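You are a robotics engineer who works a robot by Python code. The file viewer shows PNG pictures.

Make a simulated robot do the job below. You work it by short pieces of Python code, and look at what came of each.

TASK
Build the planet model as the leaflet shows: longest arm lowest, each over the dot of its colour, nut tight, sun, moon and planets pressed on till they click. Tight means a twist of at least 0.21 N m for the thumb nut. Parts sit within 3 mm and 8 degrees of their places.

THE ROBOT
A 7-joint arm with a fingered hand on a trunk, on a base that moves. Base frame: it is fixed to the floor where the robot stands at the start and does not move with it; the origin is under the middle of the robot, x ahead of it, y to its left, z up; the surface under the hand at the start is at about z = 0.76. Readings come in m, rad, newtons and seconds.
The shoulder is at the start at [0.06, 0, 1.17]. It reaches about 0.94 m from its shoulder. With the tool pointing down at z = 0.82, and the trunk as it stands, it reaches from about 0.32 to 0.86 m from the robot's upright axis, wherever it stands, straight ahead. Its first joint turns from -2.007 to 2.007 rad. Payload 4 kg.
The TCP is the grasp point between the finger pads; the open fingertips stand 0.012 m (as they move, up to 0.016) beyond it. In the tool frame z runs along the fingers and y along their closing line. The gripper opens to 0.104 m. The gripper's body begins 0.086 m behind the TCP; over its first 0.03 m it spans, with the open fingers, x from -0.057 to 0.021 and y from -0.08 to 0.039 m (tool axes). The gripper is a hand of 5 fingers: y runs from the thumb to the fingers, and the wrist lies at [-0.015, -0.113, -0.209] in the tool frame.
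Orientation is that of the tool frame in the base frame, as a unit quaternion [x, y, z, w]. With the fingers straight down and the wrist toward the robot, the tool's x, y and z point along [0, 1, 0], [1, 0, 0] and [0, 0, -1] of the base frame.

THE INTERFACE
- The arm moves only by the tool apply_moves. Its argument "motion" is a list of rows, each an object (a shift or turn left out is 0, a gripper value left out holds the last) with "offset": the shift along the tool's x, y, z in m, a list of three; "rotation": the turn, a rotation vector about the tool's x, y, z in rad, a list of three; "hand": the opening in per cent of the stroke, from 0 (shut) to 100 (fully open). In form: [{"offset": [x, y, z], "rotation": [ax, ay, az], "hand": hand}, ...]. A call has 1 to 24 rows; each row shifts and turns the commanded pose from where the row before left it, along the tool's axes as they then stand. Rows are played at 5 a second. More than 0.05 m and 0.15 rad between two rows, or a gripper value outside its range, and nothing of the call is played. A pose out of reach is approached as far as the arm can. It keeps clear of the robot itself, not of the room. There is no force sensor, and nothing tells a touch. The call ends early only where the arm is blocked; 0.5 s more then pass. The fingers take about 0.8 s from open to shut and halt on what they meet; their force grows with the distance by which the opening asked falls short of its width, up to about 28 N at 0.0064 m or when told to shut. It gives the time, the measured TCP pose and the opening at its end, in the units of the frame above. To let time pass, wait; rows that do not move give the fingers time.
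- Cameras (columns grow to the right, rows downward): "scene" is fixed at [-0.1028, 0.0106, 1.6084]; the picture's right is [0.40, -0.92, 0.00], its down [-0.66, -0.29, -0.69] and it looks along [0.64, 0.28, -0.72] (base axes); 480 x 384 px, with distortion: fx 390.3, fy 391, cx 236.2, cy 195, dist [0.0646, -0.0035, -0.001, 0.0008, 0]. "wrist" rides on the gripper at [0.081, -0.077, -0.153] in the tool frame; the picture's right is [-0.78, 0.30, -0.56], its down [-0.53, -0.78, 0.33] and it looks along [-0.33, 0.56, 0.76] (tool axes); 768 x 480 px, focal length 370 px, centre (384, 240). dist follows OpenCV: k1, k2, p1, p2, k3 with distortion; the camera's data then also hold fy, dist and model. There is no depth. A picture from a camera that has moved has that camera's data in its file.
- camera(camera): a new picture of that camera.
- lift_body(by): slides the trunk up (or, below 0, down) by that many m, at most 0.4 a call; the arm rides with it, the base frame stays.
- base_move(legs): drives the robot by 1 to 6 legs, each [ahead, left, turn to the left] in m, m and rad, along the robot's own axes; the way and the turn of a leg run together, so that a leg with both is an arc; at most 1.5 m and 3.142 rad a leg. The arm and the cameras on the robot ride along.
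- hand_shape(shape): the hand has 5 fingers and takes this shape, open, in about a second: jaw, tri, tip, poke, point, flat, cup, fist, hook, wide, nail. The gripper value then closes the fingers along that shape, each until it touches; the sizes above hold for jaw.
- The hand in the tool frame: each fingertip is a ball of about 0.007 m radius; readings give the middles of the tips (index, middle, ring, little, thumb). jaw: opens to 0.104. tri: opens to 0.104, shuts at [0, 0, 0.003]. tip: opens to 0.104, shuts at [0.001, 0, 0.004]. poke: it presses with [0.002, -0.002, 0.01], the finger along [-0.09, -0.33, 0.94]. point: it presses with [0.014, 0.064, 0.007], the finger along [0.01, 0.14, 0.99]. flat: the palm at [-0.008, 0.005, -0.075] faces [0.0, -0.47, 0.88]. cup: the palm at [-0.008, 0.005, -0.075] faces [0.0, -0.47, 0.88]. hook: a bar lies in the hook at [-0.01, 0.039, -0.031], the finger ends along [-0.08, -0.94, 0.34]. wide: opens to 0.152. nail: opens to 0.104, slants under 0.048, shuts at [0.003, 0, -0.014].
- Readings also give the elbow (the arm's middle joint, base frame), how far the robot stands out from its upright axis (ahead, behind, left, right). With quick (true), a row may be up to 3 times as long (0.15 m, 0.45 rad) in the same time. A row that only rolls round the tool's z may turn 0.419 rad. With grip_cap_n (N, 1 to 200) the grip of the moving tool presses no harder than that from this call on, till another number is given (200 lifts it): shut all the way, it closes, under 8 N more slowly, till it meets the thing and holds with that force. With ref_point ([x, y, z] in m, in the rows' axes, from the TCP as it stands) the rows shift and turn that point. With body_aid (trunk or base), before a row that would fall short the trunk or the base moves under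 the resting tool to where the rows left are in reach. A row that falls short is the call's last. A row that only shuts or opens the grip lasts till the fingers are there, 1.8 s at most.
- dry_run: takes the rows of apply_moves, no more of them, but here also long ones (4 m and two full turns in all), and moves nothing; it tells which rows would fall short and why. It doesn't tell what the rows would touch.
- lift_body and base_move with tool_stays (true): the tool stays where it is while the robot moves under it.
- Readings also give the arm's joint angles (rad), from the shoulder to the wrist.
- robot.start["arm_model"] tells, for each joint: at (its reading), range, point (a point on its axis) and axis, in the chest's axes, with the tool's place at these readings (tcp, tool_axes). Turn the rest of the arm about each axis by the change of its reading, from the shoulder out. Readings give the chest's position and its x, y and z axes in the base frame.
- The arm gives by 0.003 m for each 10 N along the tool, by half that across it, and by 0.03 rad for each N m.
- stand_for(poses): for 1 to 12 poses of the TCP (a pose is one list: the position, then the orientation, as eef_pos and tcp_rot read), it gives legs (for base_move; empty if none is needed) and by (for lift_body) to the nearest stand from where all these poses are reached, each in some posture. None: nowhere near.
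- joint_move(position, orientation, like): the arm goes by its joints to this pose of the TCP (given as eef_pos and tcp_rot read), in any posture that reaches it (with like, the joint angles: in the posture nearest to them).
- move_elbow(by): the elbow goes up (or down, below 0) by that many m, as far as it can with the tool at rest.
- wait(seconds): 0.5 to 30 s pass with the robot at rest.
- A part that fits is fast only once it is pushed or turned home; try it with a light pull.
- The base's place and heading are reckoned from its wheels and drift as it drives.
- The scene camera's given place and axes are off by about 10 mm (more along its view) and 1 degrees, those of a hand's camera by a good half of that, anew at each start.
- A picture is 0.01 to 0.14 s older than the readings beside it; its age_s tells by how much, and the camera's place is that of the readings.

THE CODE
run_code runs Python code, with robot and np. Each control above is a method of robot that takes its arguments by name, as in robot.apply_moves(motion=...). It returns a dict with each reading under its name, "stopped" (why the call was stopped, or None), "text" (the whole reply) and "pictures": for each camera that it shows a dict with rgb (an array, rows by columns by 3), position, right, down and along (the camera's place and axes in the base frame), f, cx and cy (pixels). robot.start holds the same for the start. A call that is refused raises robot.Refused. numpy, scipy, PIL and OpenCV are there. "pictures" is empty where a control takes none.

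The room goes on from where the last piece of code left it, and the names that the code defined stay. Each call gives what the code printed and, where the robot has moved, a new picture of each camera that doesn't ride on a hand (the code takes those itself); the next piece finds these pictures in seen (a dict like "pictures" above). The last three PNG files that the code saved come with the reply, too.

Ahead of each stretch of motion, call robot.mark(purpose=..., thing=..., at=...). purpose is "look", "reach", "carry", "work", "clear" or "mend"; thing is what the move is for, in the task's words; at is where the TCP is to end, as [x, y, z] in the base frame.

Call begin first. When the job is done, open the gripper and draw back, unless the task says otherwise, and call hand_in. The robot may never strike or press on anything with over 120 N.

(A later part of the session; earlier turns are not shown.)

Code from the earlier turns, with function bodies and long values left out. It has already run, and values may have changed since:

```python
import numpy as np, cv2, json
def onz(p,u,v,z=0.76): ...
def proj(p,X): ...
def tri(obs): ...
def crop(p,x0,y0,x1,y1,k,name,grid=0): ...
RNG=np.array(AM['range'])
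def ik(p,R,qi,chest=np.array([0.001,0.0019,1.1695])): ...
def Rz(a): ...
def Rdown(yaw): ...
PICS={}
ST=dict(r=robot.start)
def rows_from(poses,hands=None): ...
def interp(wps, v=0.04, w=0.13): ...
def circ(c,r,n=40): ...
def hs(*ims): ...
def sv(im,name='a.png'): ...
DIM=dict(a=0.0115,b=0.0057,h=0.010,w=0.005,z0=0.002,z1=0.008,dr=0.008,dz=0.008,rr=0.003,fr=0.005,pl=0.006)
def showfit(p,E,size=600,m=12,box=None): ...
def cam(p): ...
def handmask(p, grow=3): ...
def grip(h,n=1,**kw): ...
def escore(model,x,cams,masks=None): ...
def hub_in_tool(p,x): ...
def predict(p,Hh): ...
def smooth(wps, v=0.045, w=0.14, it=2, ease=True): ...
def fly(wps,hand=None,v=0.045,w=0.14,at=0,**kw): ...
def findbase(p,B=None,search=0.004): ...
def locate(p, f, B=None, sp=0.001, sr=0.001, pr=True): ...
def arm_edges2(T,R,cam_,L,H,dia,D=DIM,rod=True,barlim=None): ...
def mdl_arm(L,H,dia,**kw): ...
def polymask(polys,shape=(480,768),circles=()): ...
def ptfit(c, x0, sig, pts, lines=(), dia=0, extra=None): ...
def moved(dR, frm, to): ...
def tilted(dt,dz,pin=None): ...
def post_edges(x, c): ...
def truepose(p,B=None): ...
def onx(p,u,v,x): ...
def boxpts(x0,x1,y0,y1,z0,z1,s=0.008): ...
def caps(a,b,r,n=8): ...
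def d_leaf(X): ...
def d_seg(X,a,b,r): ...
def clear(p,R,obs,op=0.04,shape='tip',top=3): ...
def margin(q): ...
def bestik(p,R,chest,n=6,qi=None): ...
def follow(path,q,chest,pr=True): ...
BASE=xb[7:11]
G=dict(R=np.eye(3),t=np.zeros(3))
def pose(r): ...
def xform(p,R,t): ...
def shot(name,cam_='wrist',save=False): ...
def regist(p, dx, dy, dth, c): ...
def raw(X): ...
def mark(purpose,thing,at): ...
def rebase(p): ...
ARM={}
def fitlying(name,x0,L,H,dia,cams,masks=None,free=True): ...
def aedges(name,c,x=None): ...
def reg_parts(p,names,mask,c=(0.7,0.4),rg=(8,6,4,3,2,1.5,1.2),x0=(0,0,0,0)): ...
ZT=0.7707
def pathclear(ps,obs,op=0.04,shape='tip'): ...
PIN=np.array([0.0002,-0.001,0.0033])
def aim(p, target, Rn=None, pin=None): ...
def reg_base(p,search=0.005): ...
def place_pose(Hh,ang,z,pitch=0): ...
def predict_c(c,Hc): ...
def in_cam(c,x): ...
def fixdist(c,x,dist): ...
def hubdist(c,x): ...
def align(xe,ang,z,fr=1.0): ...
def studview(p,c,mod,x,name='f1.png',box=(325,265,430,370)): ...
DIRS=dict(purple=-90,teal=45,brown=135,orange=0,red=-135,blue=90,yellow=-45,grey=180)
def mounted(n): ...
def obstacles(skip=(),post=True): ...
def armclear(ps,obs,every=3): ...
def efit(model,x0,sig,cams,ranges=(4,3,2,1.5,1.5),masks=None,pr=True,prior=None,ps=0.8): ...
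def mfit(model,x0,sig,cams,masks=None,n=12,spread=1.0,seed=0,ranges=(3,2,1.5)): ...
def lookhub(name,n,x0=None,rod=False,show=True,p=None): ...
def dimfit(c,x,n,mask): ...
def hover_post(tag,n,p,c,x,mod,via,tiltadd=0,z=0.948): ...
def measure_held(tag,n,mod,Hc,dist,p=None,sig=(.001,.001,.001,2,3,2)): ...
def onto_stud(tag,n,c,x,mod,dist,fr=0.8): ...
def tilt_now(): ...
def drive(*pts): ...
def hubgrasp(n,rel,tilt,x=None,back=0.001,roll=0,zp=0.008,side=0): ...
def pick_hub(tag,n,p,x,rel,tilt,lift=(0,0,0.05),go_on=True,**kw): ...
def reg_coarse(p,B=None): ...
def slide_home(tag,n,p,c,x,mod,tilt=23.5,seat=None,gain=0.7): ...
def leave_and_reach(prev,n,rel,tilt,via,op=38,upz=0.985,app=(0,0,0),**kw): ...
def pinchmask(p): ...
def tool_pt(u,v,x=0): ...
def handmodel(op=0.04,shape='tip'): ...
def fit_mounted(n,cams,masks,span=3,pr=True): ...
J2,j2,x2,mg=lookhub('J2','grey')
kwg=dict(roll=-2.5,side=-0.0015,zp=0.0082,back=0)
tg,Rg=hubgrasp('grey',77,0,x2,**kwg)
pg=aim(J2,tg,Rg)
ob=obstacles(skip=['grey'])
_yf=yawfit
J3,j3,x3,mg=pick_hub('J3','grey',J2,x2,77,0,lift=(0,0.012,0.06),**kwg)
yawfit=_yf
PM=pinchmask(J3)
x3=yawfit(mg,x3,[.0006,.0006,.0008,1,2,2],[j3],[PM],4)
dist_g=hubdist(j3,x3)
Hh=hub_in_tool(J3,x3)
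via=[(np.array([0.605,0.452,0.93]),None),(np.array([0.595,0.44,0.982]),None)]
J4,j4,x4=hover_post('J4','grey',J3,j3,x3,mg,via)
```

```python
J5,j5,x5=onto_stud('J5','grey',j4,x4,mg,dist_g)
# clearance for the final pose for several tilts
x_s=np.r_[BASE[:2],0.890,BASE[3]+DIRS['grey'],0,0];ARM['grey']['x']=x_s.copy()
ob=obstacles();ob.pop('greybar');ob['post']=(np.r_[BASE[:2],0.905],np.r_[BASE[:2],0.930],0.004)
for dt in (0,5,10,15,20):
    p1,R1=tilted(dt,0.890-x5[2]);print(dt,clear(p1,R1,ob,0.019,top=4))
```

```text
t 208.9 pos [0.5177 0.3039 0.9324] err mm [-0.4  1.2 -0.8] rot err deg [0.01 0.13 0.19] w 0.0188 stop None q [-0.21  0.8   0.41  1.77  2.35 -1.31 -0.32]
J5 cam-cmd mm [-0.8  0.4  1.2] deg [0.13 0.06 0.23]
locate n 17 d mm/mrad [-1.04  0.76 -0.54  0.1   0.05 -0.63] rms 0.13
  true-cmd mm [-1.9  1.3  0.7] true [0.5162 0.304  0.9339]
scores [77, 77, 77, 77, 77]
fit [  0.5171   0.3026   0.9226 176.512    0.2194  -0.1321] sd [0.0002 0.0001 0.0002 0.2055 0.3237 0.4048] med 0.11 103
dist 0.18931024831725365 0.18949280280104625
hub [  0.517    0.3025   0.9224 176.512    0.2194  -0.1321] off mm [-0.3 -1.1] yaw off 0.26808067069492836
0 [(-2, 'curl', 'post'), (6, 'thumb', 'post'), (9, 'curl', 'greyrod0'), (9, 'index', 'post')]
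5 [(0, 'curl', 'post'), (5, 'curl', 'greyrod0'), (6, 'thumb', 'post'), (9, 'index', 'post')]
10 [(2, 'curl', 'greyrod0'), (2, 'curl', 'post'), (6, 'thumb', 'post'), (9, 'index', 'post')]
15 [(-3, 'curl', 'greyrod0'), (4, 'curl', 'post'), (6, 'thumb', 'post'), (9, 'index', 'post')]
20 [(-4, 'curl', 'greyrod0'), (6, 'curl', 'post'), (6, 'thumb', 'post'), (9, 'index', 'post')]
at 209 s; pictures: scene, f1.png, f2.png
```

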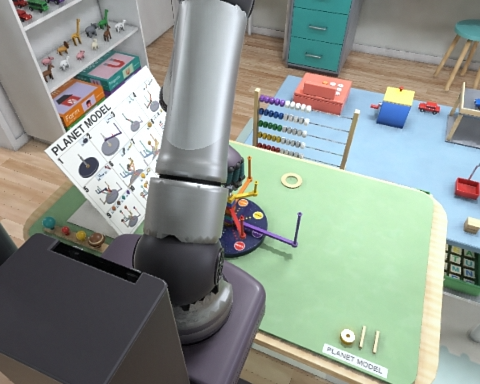

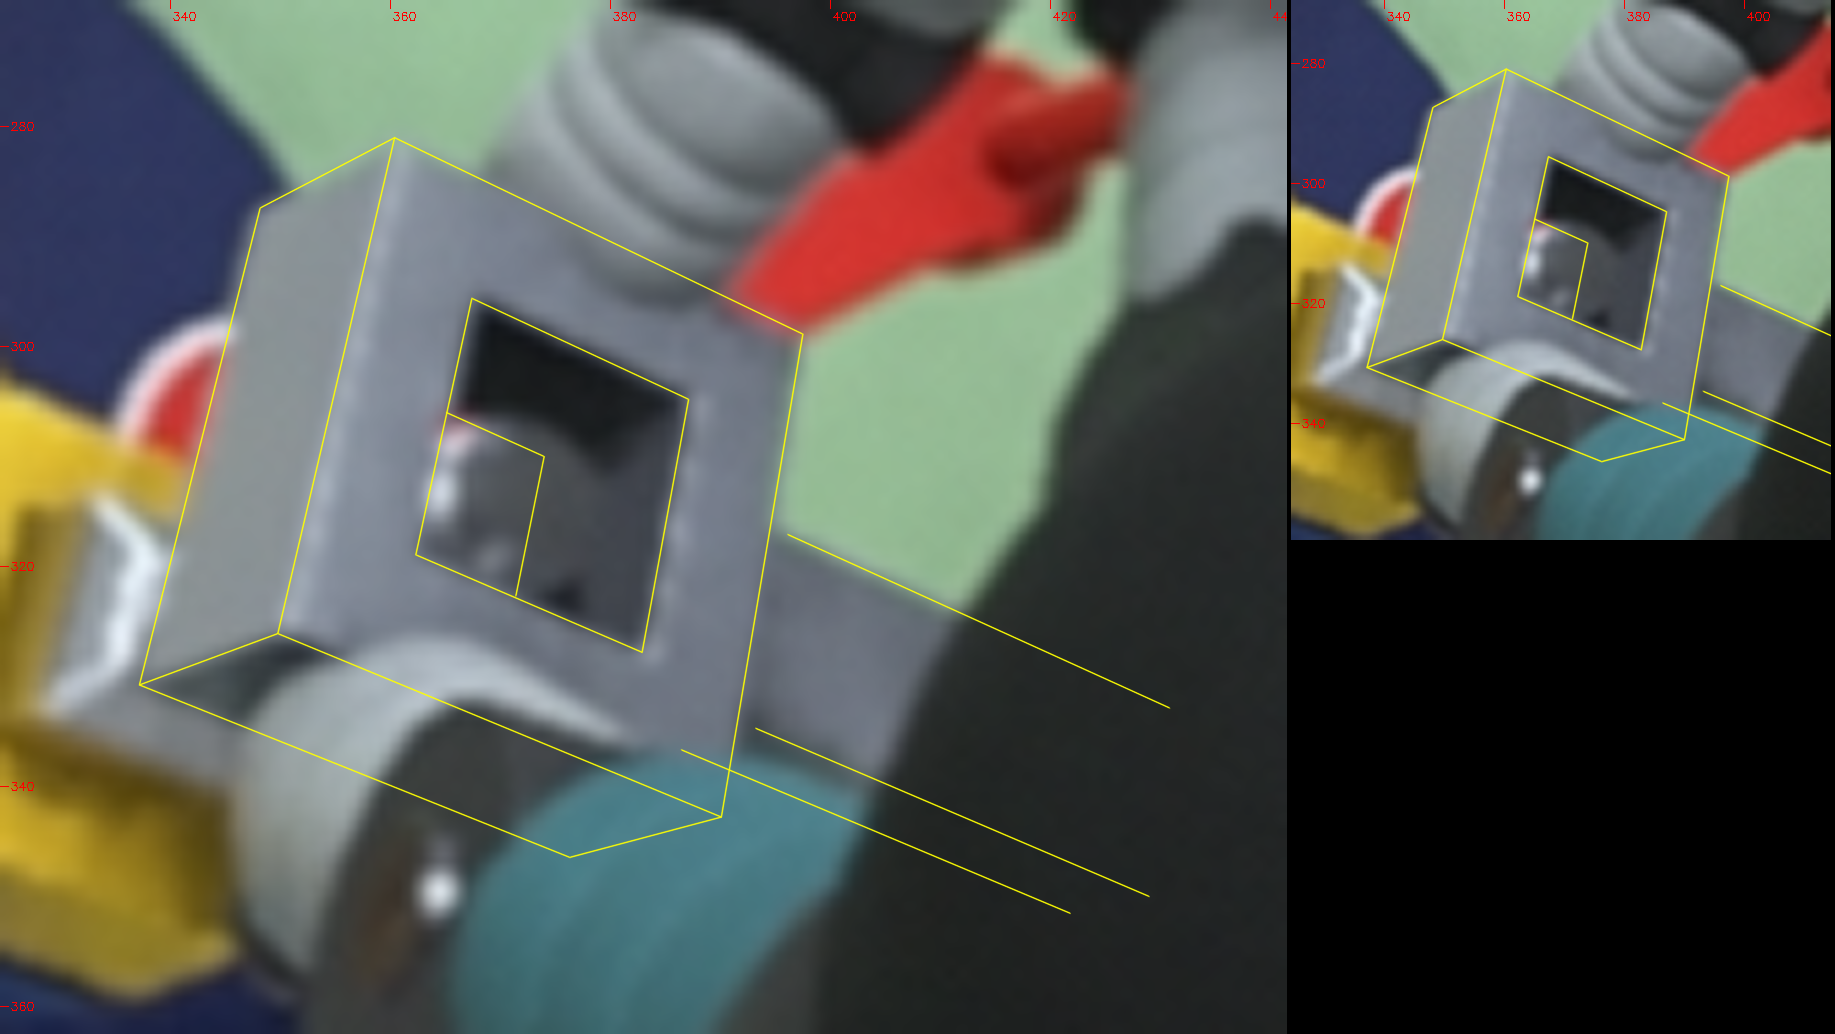

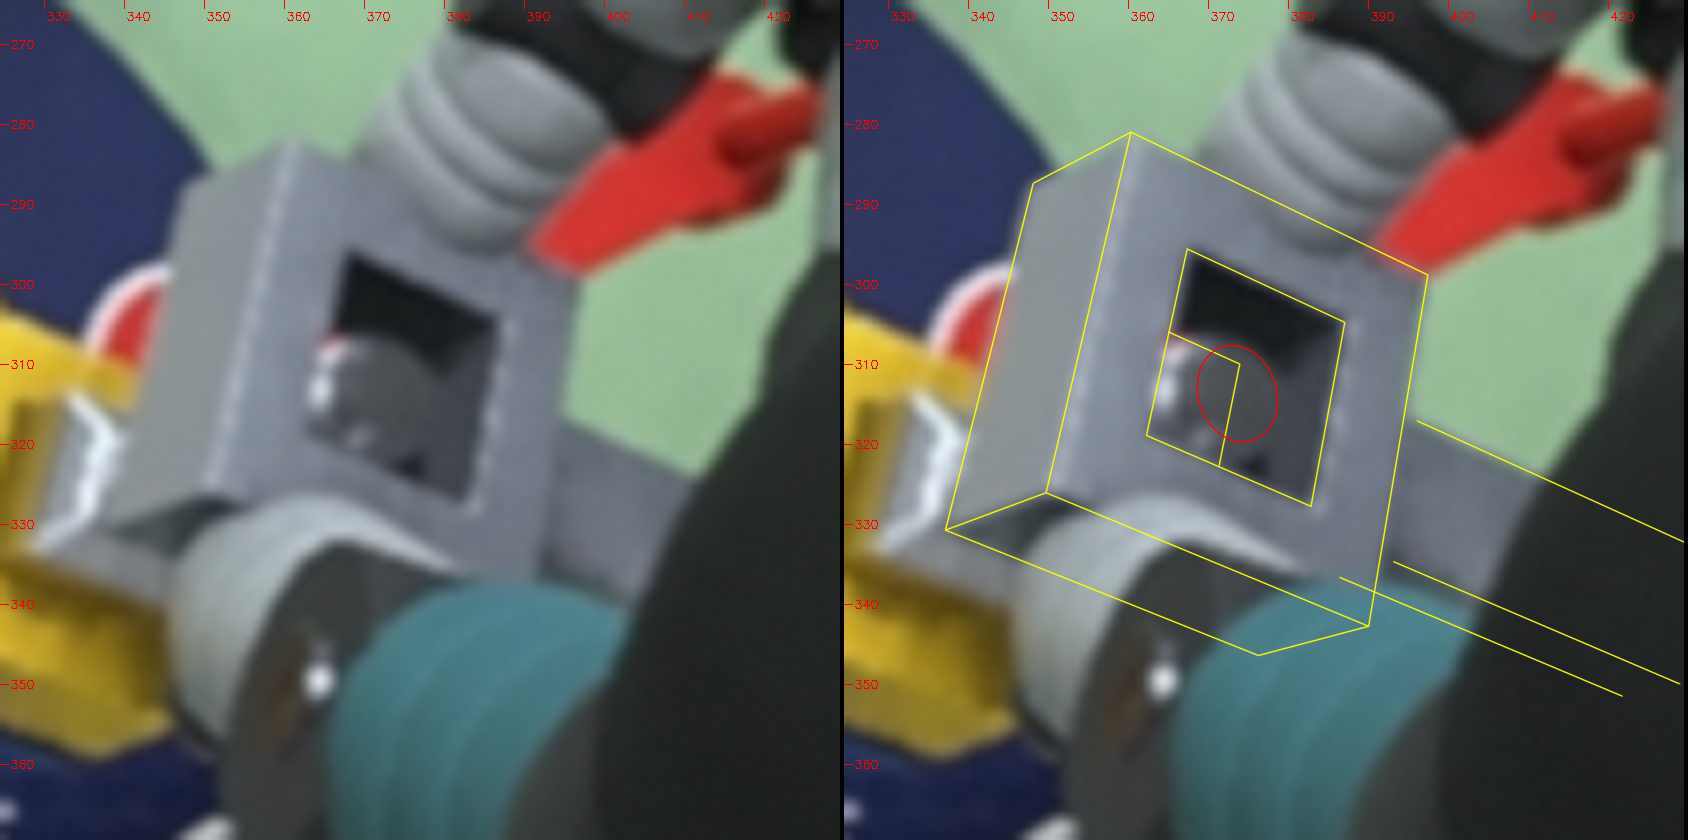

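```python
J6,j6,x6=slide_home('J6','grey',J5,j5,x5,mg,tilt=0,seat=0.890)
```

```text
locate n 17 d mm/mrad [-1.04  0.76 -0.54  0.1   0.05 -0.63] rms 0.13
  true-cmd mm [-1.9  1.3  0.7] true [0.5162 0.304  0.9339]
t 211.1 pos [0.5177 0.3046 0.9045] err mm [-0.6  1.1 -0.3] rot err deg [0.01 0.13 0.19] w 0.0186 stop None q [-0.22  0.87  0.39  1.76  2.32 -1.27 -0.28]
J6a cam-cmd mm [-2.4  1.7 -1.9] deg [0.11 0.15 0.15]
locate n 13 d mm/mrad [ 0.76 -0.3   1.42 -0.06 -0.33 -0.1 ] rms 0.13
  true-cmd mm [-1.6  1.4 -0.5] true [0.5167 0.3049 0.9043]
fit [  0.5173   0.3035   0.8929 176.3569  -0.7456  -0.3738] sd [0.0002 0.0001 0.0003 0.2061 0.3129 0.4113] med 0.15 105
pred [  0.5175   0.3033   0.8928 176.46     0.1539  -0.0973]
t 211.8 pos [0.5178 0.3041 0.9025] err mm [-0.5  0.6  2.6] rot err deg [0.01 0.13 0.08] w 0.0186 stop None q [-0.22  0.88  0.39  1.76  2.32 -1.26 -0.28]
J6c cam-cmd mm [-1.   0.7  1.2] deg [0.1  0.03 0.18]
locate n 12 d mm/mrad [-0.59  0.47  1.42 -0.14  0.33 -0.23] rms 0.12
  true-cmd mm [-1.7  1.2  2.6] true [0.5166 0.3046 0.9026]
fit [  0.5174   0.3035   0.8919 176.2402  -0.75     0.0316] sd [0.0001 0.0001 0.0002 0.1799 0.2575 0.2111] med 0.16 100
at 212 s; pictures: scene, f2.png, f1.png
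```

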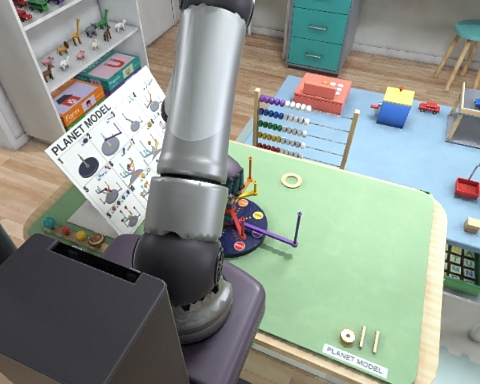

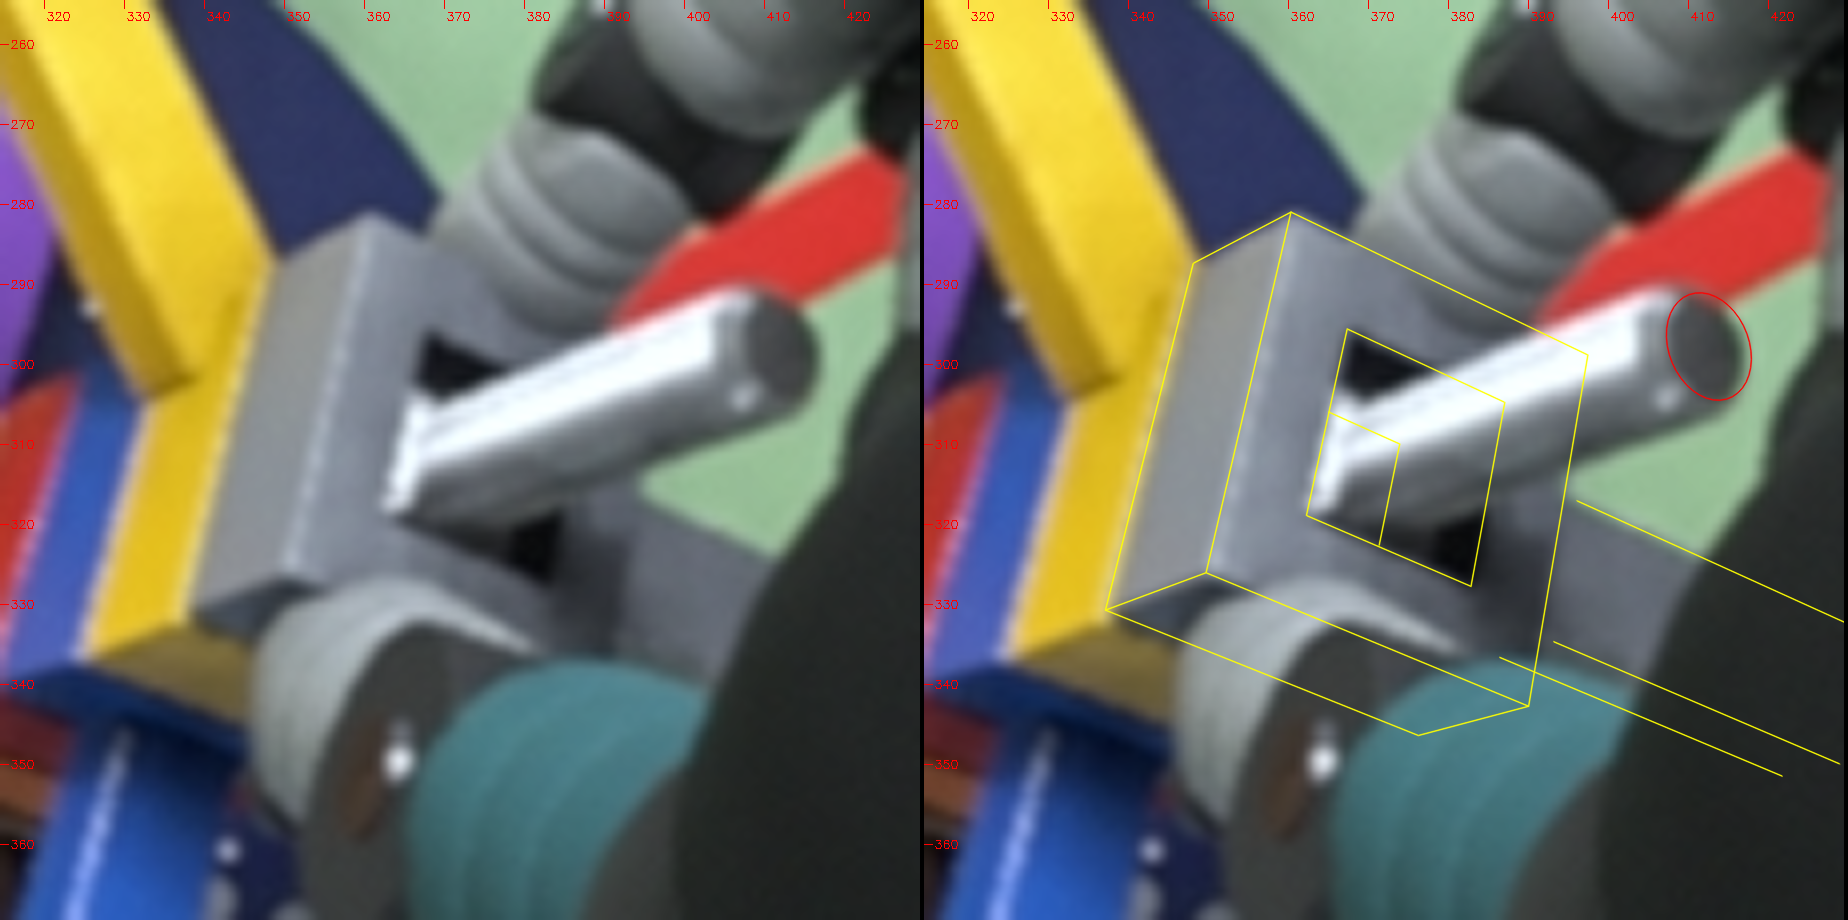

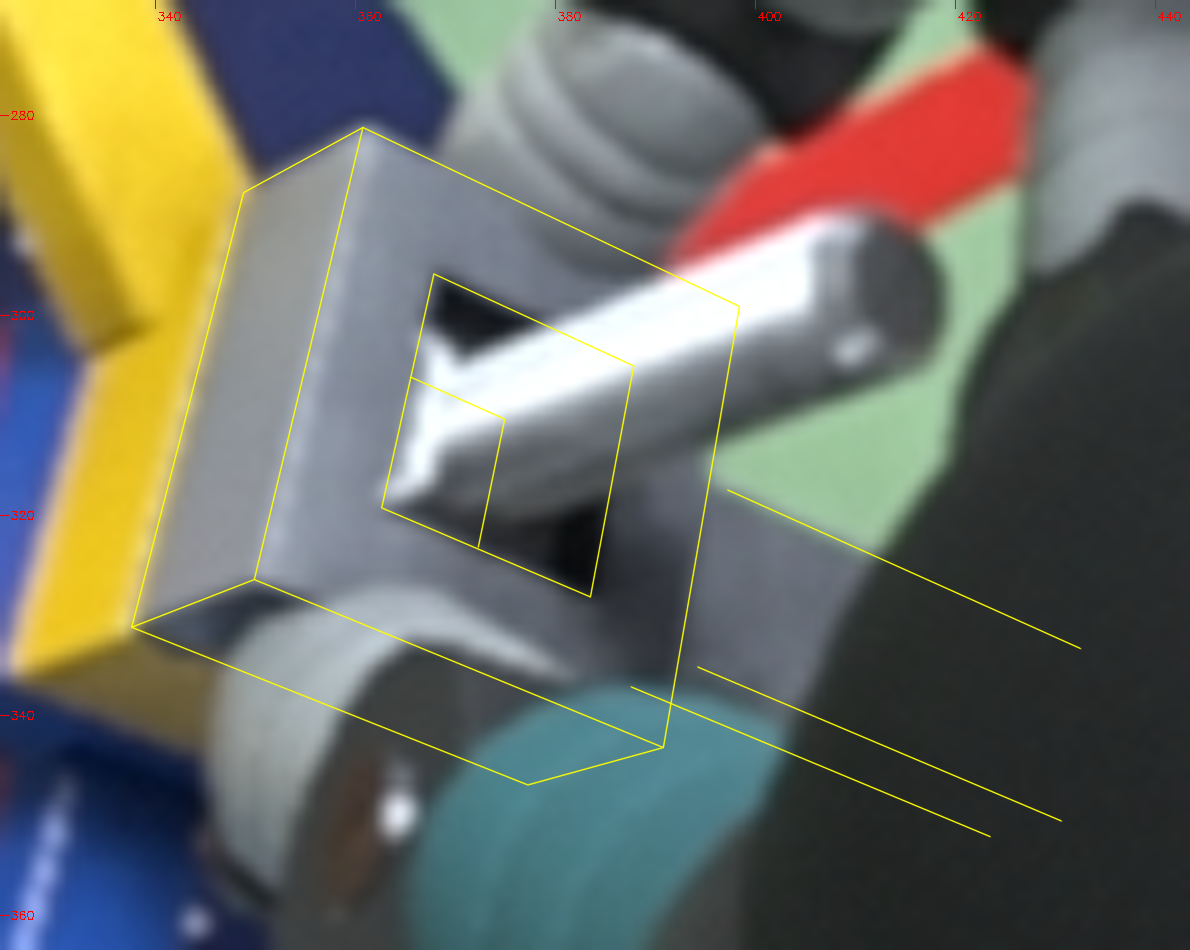

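```python
ims=[]
for n,p in PICS.items():
    if 'dist' in p: continue
    c=cam(p);X=np.array([0.32,-0.05,0.778]);d=(X-c['position'])@c['along']
    if d<0.05: continue
    u=proj(c,X)
    if 20<u[0]<748 and 20<u[1]<460: print(n,u.round(),round(d,3))
u=proj(cam(J2),np.r_[BASE[:2],0.915]).astype(int);print(u)
sv(crop(J2,u[0]-60,max(0,u[1]-50),u[0]+60,u[1]+50,8,None,10),'f1.png')
```

```text
B1 [194. 285.] 0.217
B2 [203. 258.] 0.158
B3 [209. 255.] 0.155
B4 [201. 281.] 0.186
B5 [290. 315.] 0.202
B6 [287. 299.] 0.184
B7 [283. 293.] 0.183
B8 [283. 328.] 0.225
D7 [500. 175.] 0.565
D8 [512. 163.] 0.538
D9 [531. 149.] 0.511
D10 [614.  89.] 0.415
D11 [618.  85.] 0.41
F1 [591. 112.] 0.929
F2 [681.  38.] 0.722
F3a [703.  30.] 0.694
F3b [672.  57.] 0.754
F4 [650. 378.] 0.621
J1 [457.  74.] 0.658
J3b [486.  27.] 0.591
J4 [445. 159.] 0.584
J5 [455. 156.] 0.568
J6a [469. 143.] 0.545
J6c [471. 144.] 0.544
[600  34]
at 212 s; pictures: f1.png
```

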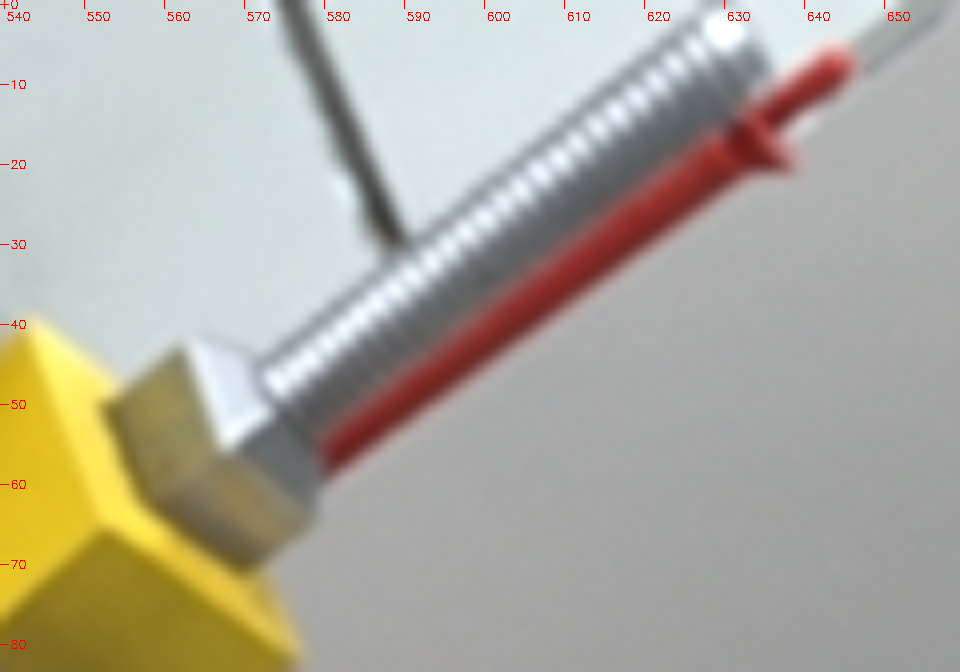

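```python
ims=[]
for n in ['B1','B2','B4','B5','B7']:
    p=PICS[n];u=proj(cam(p),np.array([0.32,-0.05,0.778])).astype(int)
    ims.append(crop(p,u[0]-60,u[1]-60,u[0]+60,u[1]+60,5,None,10))
sv(np.vstack([hs(*ims[:3]),hs(*ims[3:],ims[0]*0)]),'f1.png')
```

```text
at 212 s; pictures: f1.png
```

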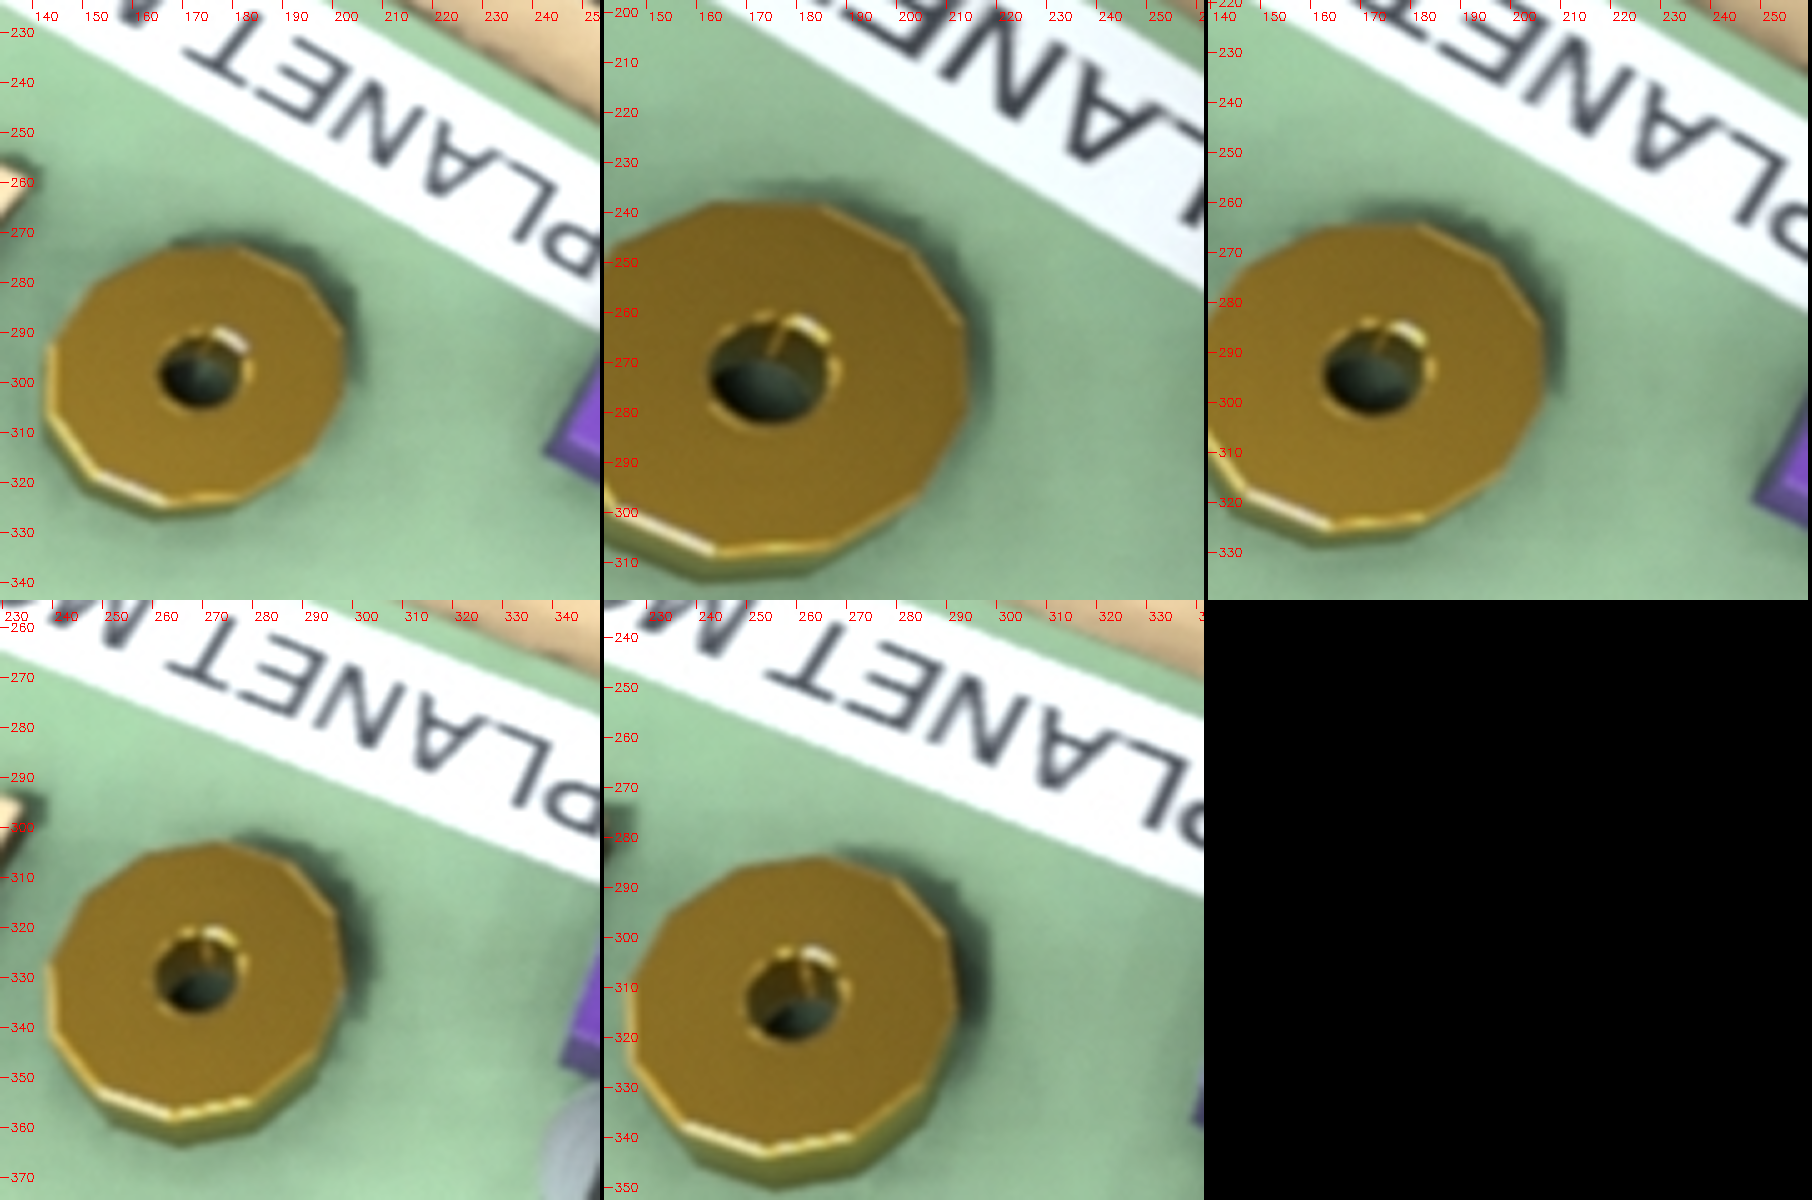

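```python
print(DIM)
NUT=dict(Rv=0.0155,h=0.014,rh=0.0044)
def nut_edges(T,R,cp,Rv,h,rh,hole=True):
    # T: centre of the nut's bottom; R: its axes
    a=np.radians(np.arange(13)*30.);V=np.stack([np.cos(a),np.sin(a),0*a],1)*Rv;c=R.T@(cp-T);E=[]
    ap=Rv*np.cos(np.radians(15))
    for i in range(12):
        E.append(np.array([V[i],V[i+1]])+[0,0,h])
    for i in range(12):
        am=a[i]+np.radians(15);n=np.array([np.cos(am),np.sin(am)])
        if c[:2]@n>ap+0.012: E.append(np.array([V[i],V[i+1]]))
    if hole:
        C=circ([0,0,h],rh,13);E+=[C[i:i+2] for i in range(12)]
    return [e@R.T+T for e in E]
def mnut0(x,cp): return nut_edges(np.array([x[0],x[1],x[2]]),Rz(x[3]),cp,x[4],x[5],x[6])
cs=[cam(PICS[n]) for n in ['B1','B2','B4','B5','B7']]
X,e=tri([(cs[0],173.5,297.5),(cs[1],174.5,271.5),(cs[2],173,293),(cs[3],268.5,329),(cs[4],259,312)]);print(X,e)
for c in cs: print(onz(c,*proj(c,X),z=ZT+0.014))
best=[]
for yaw in range(0,30,5):
    x=efit(mnut0,[X[0],X[1],ZT,yaw,0.0155,X[2]-ZT,0.0046],[.001,.001,.001,5,.001,.003,.0005],cs[3:4]+cs[1:2],pr=False);best.append((escore(mnut0,x,cs[3:4]+cs[1:2]),x))
best.sort(key=lambda a:-a[0]);xn=best[0][1];print(xn)
ims=[]
for c in cs:
    x=efit(mnut0,xn,[.001,.001,.0001,3,.001,.003,.0005],[c]);ims.append(showfit(c,mnut0(x,c['position']),600))
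sv(np.vstack([np.pad(a,((0,0),(0,1900-a.shape[1]),(0,0))) for a in (hs(*ims[:3]),hs(*ims[3:]))]),'f1.png')
```

```text
{'a': 0.0119, 'b': 0.0062, 'h': 0.012, 'w': 0.0049, 'z0': 0.0, 'z1': 0.006, 'dr': 0.008, 'dz': 0.008, 'rr': 0.0029, 'fr': 0.0052, 'pl': 0.006}
[ 0.3316 -0.0562  0.7783] [array([-1.5, -1.1]), array([-2.1,  1.4]), array([1.9, 1.5]), array([0.8, 1.2]), array([ 0.4, -3. ])]
[ 0.3332 -0.0561  0.7847]
[ 0.3335 -0.0559  0.7847]
[ 0.3332 -0.0561  0.7847]
[ 0.3334 -0.0549  0.7847]
[ 0.3337 -0.0546  0.7847]
[ 0.3321 -0.0555  0.7708 17.8521  0.015   0.0114  0.0043]
fit [ 0.3311 -0.0551  0.7708 17.1525  0.015   0.0059  0.0043] sd [0.0001 0.0001 0.     0.8496 0.0001 0.0005 0.0001] med 0.3 100
fit [ 0.332  -0.0554  0.7708 17.9174  0.015   0.0115  0.0043] sd [0.0001 0.     0.     0.4506 0.     0.0002 0.    ] med 0.13 149
fit [ 0.3333 -0.0568  0.7708 18.4146  0.0143  0.0155  0.0042] sd [0.0001 0.     0.     0.668  0.     0.0004 0.0001] med 0.24 115
fit [ 0.3322 -0.0558  0.7708 17.8806  0.0151  0.0107  0.0042] sd [0.0001 0.0001 0.     0.6757 0.     0.0003 0.0001] med 0.13 107
fit [ 0.3314 -0.0564  0.7708 17.5619  0.0151  0.0042  0.0048] sd [0.0001 0.0001 0.     0.7064 0.     0.0003 0.0001] med 0.22 116
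at 212 s; pictures: f1.png
```

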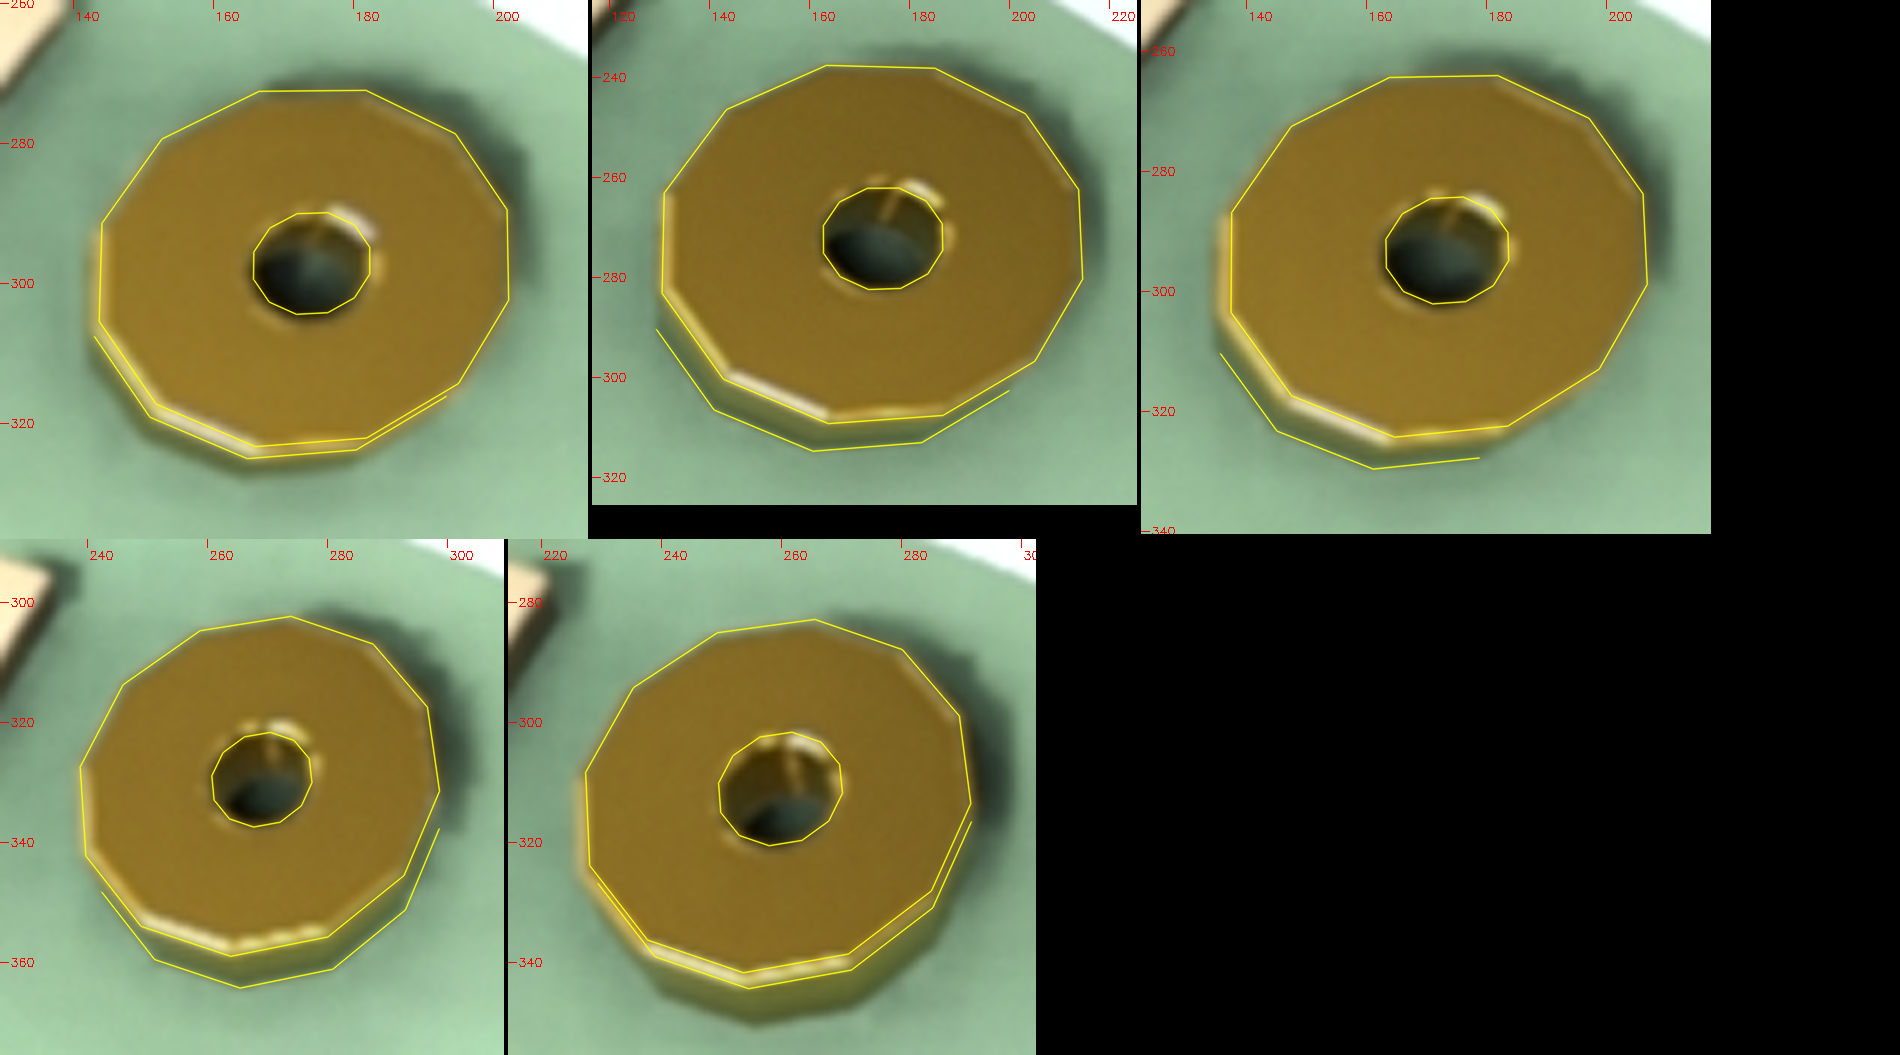

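```python
print(ST['r']['text']);print(RNG)
ch=G['R']@np.array(ST['r']['chest position'])+G['t'];print(ch)
qn=np.array(ST['r']['joint angles'])
for sgn in (1,-1):
    q=qn.copy()
    for k in range(0,14):
        yaw=-94+sgn*30*k
        q,e=ik(np.r_[BASE[:2],0.925],Rdown(yaw),q,ch);print(yaw,q.round(2),round(margin(q),2),round(e,4))
        if e>0.003: break
```

```text
time: 211.8
eef_pos: [0.5204, 0.3029, 0.9025]
tcp_rot: [0.996, -0.092, -0.009, 0.02]
gripper_width: 0.0186
shape: tip
fingertips: [[0.0012, 0.0162, 0.0036], [-0.0076, -0.0019, -0.0585], [-0.0249, -0.0035, -0.0651], [-0.0362, -0.0057, -0.0708], [0.0015, -0.0163, 0.002]]
joint angles: [-0.22, 0.878, 0.394, 1.758, 2.316, -1.264, -0.279]
elbow: [0.4076, 0.2616, 1.3929]
joints allow a turn about the tool's z of: [4.014, -6.109]
trunk travel left (down, up): [-0.75, 0.24]
robot x, y, heading: [0.0864, 0.2022, 0.001]
stands out: [0.5, 0.276, 0.288, 0.276]
chest position: [0.0862, 0.2057, 1.1697]
chest axes: [[1.0, -0.0021, -0.0012], [0.0021, 1.0, -0.0014], [0.0012, 0.0014, 1.0]]
[[-1.9548  1.9548]
 [-0.3142  2.7053]
 [-2.5656  2.5656]
 [ 0.0349  2.6529]
 [-2.8623  2.8623]
 [-2.0071  2.0071]
 [-3.002   3.002 ]]
[0.0836 0.2069 1.1697]
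-94 [-0.19  0.79  0.42  1.83  2.27 -1.22 -0.35] 0.59 0.0
-64 [-0.19  0.7   0.43  2.03  1.94 -1.02 -0.52] 0.62 0.0
-34 [-0.13  0.62  0.41  2.22  1.5  -0.78 -0.61] 0.44 0.0
-4 [ 0.1   0.6   0.47  2.32  0.88 -0.57 -0.65] 0.33 0.0
26 [ 0.49  0.67  0.67  2.31  0.32 -0.33 -0.84] 0.35 0.0
56 [ 0.74  0.82  0.85  2.17  0.03  0.06 -1.18] 0.48 0.0
86 [ 0.77  0.95  0.92  1.98 -0.13  0.49 -1.49] 0.67 0.0
116 [ 0.68  1.05  0.95  1.78 -0.26  0.9  -1.78] 0.87 0.0
146 [ 0.54  1.12  0.96  1.63 -0.39  1.23 -2.07] 0.78 0.0
176 [ 0.4   1.16  0.97  1.54 -0.55  1.47 -2.37] 0.53 0.0
206 [ 0.29  1.15  0.97  1.56 -0.76  1.61 -2.68] 0.32 0.0
236 [ 0.23  1.13  1.    1.66 -1.    1.65 -2.98] 0.02 0.0
266 [ 0.33  1.45  1.35  1.91 -1.52  1.99 -2.98] 0.02 0.0439
-94 [-0.19  0.79  0.42  1.83  2.27 -1.22 -0.35] 0.59 0.0
-124 [-0.15  0.86  0.4   1.66  2.55 -1.35 -0.13] 0.31 0.0
-154 [-0.07  0.9   0.37  1.56  2.82 -1.4   0.12] 0.04 0.0
-184 [ 0.23  1.    0.66  1.54  2.84 -1.38  0.57] 0.02 0.0
-214 [ 0.49  1.07  0.87  1.63  2.84 -1.21  1.  ] 0.02 0.0
-244 [ 0.7   1.08  0.98  1.78  2.84 -0.9   1.39] 0.02 0.0
-274 [ 0.82  1.01  0.99  1.98  2.84 -0.51  1.79] 0.02 0.0
-304 [ 0.76  0.83  0.87  2.17  2.84 -0.06  2.28] 0.02 0.0
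-334 [0.25 0.59 0.37 2.3  2.84 0.31 2.98] 0.02 0.0095
at 212 s; pictures: none, as the robot has not moved
```

```python
c=cam(PICS['B8']);c5=cam(PICS['B5'])
sv(hs(crop(c5,0,180,400,480,3,None,20)),'f1.png')
xn=np.array([0.3321,-0.0555,ZT,17.9])
for yaw in (-27,3,33,63,93,123,153,183):
    Rg=Rdown(yaw);pg=np.r_[xn[:2],ZT+0.0082]-Rg@PIN
    mid=Rdown((-94+yaw)/2)
    wp=[(np.r_[ST['p'][:2],0.975],None),(np.array([0.43,0.12,0.975]),mid),(pg+[0,0,0.09],Rg),(pg,Rg)]
    t=robot.dry_run(motion=rows_from(interp(wp,3,6)))['text'];print(yaw,t[:300])
    follow([(pg,Rg)],follow([(a,b if b is not None else ST['R']) for a,b in wp],qn,ch,False),ch)
```

```text
-27 every row is in reach
fingertips at the last pose, as now bent (base frame): [[0.351, -0.063, 0.777], [0.329, -0.063, 0.839], [0.32, -0.077, 0.847], [0.313, -0.087, 0.852], [0.321, -0.048, 0.779]]
    [ 0.333 -0.056  0.782] [ 1.83  1.24  0.54  2.26 -0.18 -0.56 -1.07] m 0.12 err 0.0
3 every row is in reach
fingertips at the last pose, as now bent (base frame): [[0.352, -0.054, 0.777], [0.333, -0.064, 0.839], [0.332, -0.081, 0.847], [0.331, -0.094, 0.852], [0.319, -0.056, 0.779]]
    [ 0.333 -0.056  0.782] [ 0.93  1.12 -0.36  2.12 -1.21 -0.97  0.08] m 0.54 err 0.0
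33 every row is in reach
fingertips at the last pose, as now bent (base frame): [[0.349, -0.045, 0.777], [0.338, -0.063, 0.839], [0.345, -0.079, 0.847], [0.35, -0.09, 0.852], [0.321, -0.063, 0.779]]
    [ 0.333 -0.055  0.782] [ 1.79  1.2   0.56  1.95  0.11  0.38 -2.17] m 0.17 err 0.0
63 every row is in reach
fingertips at the last pose, as now bent (base frame): [[0.342, -0.04, 0.777], [0.341, -0.061, 0.839], [0.355, -0.07, 0.847], [0.365, -0.077, 0.852], [0.327, -0.069, 0.779]]
    [ 0.333 -0.055  0.782] [ 1.68  1.24  0.6   1.79 -0.22  0.72 -2.2 ] m 0.28 err 0.0
93 every row is in reach
fingertips at the last pose, as now bent (base frame): [[0.332, -0.038, 0.777], [0.342, -0.057, 0.839], [0.359, -0.058, 0.847], [0.371, -0.059, 0.852], [0.334, -0.071, 0.779]]
    [ 0.332 -0.054  0.782] [ 1.49  1.23  0.55  1.69 -0.34  0.95 -2.45] m 0.46 err 0.0
123 every row is in reach
fingertips at the last pose, as now bent (base frame): [[0.324, -0.041, 0.777], [0.341, -0.052, 0.839], [0.357, -0.045, 0.847], [0.368, -0.04, 0.852], [0.342, -0.069, 0.779]]
    [ 0.332 -0.055  0.782] [ 1.05  1.14  0.16  1.67 -0.13  1.   -2.97] m 0.03 err 0.0
153 every row is in reach
fingertips at the last pose, as now bent (base frame): [[0.318, -0.049, 0.777], [0.339, -0.049, 0.839], [0.348, -0.035, 0.847], [0.355, -0.025, 0.852], [0.347, -0.063, 0.779]]
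    [ 0.331 -0.055  0.782] [ 1.12  1.17  0.4   1.72 -0.67  1.08 -2.94] m 0.07 err 0.0
183 every row is in reach
fingertips at the last pose, as now bent (base frame): [[0.316, -0.058, 0.777], [0.335, -0.048, 0.839], [0.336, -0.031, 0.847], [0.337, -0.019, 0.852], [0.349, -0.056, 0.779]]
    [ 0.331 -0.055  0.782] [ 1.3   1.32  0.73  1.84 -1.29  1.33 -2.92] m 0.08 err 0.0
at 212 s; pictures: scene, f1.png
```

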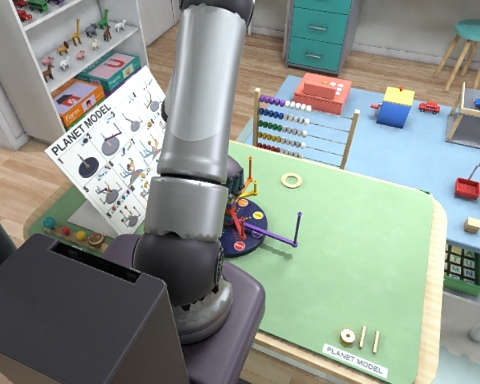

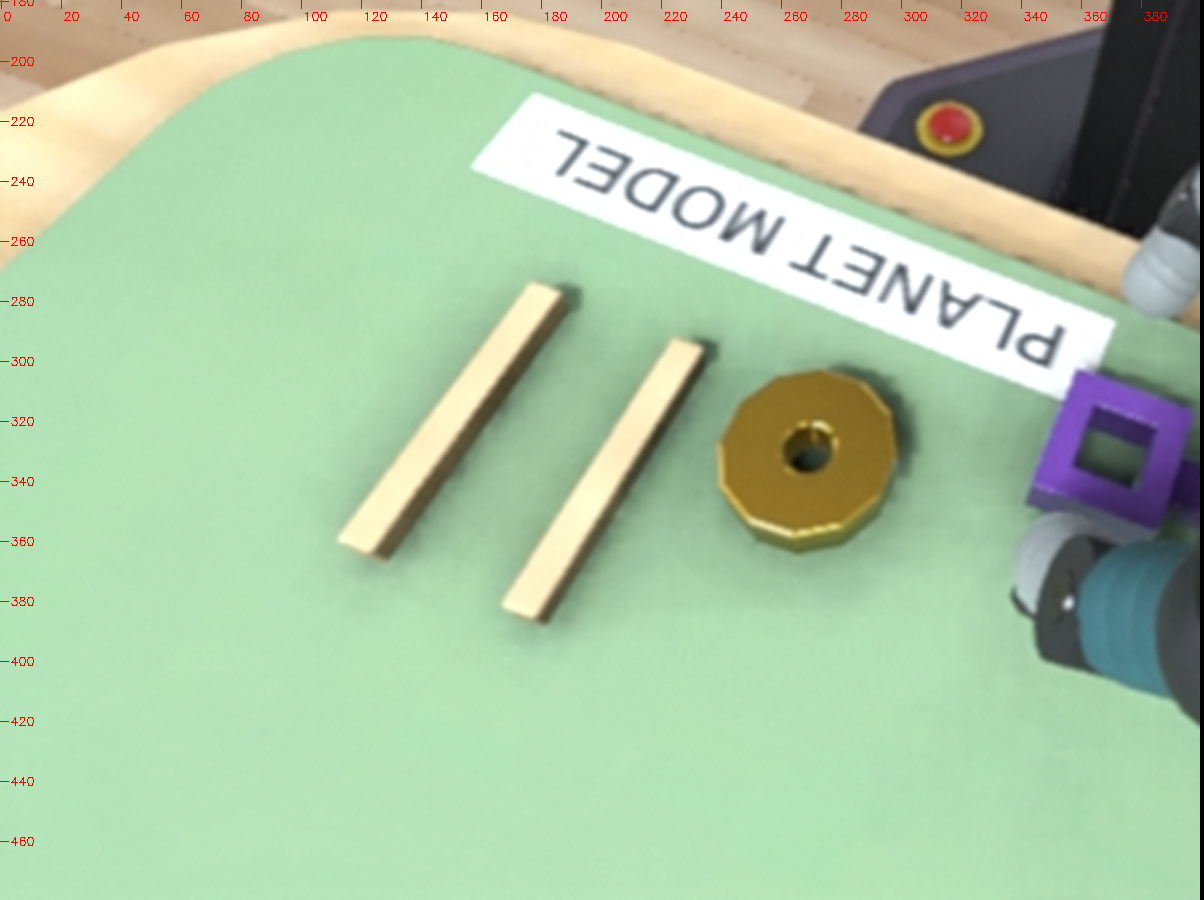

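```python
mounted('grey');ARM['grey']['x'][2]=0.891
NR,NH=0.015,0.011
Rg=Rdown(2.9);pg=np.r_[xn[:2],ZT+0.0078]-Rg@PIN
wp=[(np.r_[ST['p'][:2],0.975],None),(np.array([0.43,0.13,0.975]),Rdown(-45)),(np.array([0.345,-0.035,0.88]),Rg),(pg+[0,0,0.06],Rg),(pg+[0,0,0.022],Rg)]
ps=smooth(wp);ob=obstacles();ob.pop('post');print(len(ps),pathclear(ps[1:],ob,0.042),armclear(ps,ob))
t=robot.dry_run(motion=rows_from(interp(wp+[(pg,Rg)],3,6)))['text'];print(t[:100]);assert t.startswith('every')
mark('clear','grey arm',np.r_[ST['p'][:2],0.975]);grip(40)
mark('reach','thumb nut',pg);fly(wp)
N1=shot('N1');c=cam(N1)
x=mfit(mnut0,np.r_[xn,0.015,0.011,0.0043],[.003,.003,.0005,3,.0002,.001,.0002],[c],masks=[handmask(N1,0)],n=10,ranges=(4,3,2,1.5))
sv(hs(N1['rgb'],showfit(c,mnut0(x,c['position']),700,box=(290,250,440,400))),'f1.png')
```

```text
18 [(39, 'thumb', 'redrod0', 4), (44, 'thumb', 'redrod0', 5)] ([(146, 'bluerod1', 0), (149, 'bluerod0', 0)], 'joint margin', np.float64(0.04), array([ 1.51,  1.  ,  0.21,  2.15, -1.39, -0.47, -0.06]))
every row is in reach
fingertips at the last pose, as now bent (base frame): [[0.352, -0.054, 0.777]
t 213.3 pos [0.5161 0.3052 0.899 ] err mm [-2.2  1.7 -0.9] rot err deg [0.01 0.13 0.08] w 0.0428 stop None q [-0.22  0.88  0.39  1.76  2.31 -1.26 -0.28]
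t 218.2 pos [ 0.3325 -0.0547  0.8036] err mm [-0.6  1.  -0.2] rot err deg [0.32 0.01 0.02] w 0.0427 stop None q [ 1.6   1.03  0.3   2.15 -1.42 -0.4  -0.09]
N1 cam-cmd mm [ 0.6  1.1 -0.7] deg [ 0.19 -0.08  0.22]
scores [62, 60, 58, 25, 25]
fit [ 0.3353 -0.0532  0.7707 17.7899  0.0149  0.0117  0.0044] sd [0.0001 0.0001 0.0002 0.9023 0.     0.0002 0.0001] med 0.14 96
at 218 s; pictures: scene, f1.png
```

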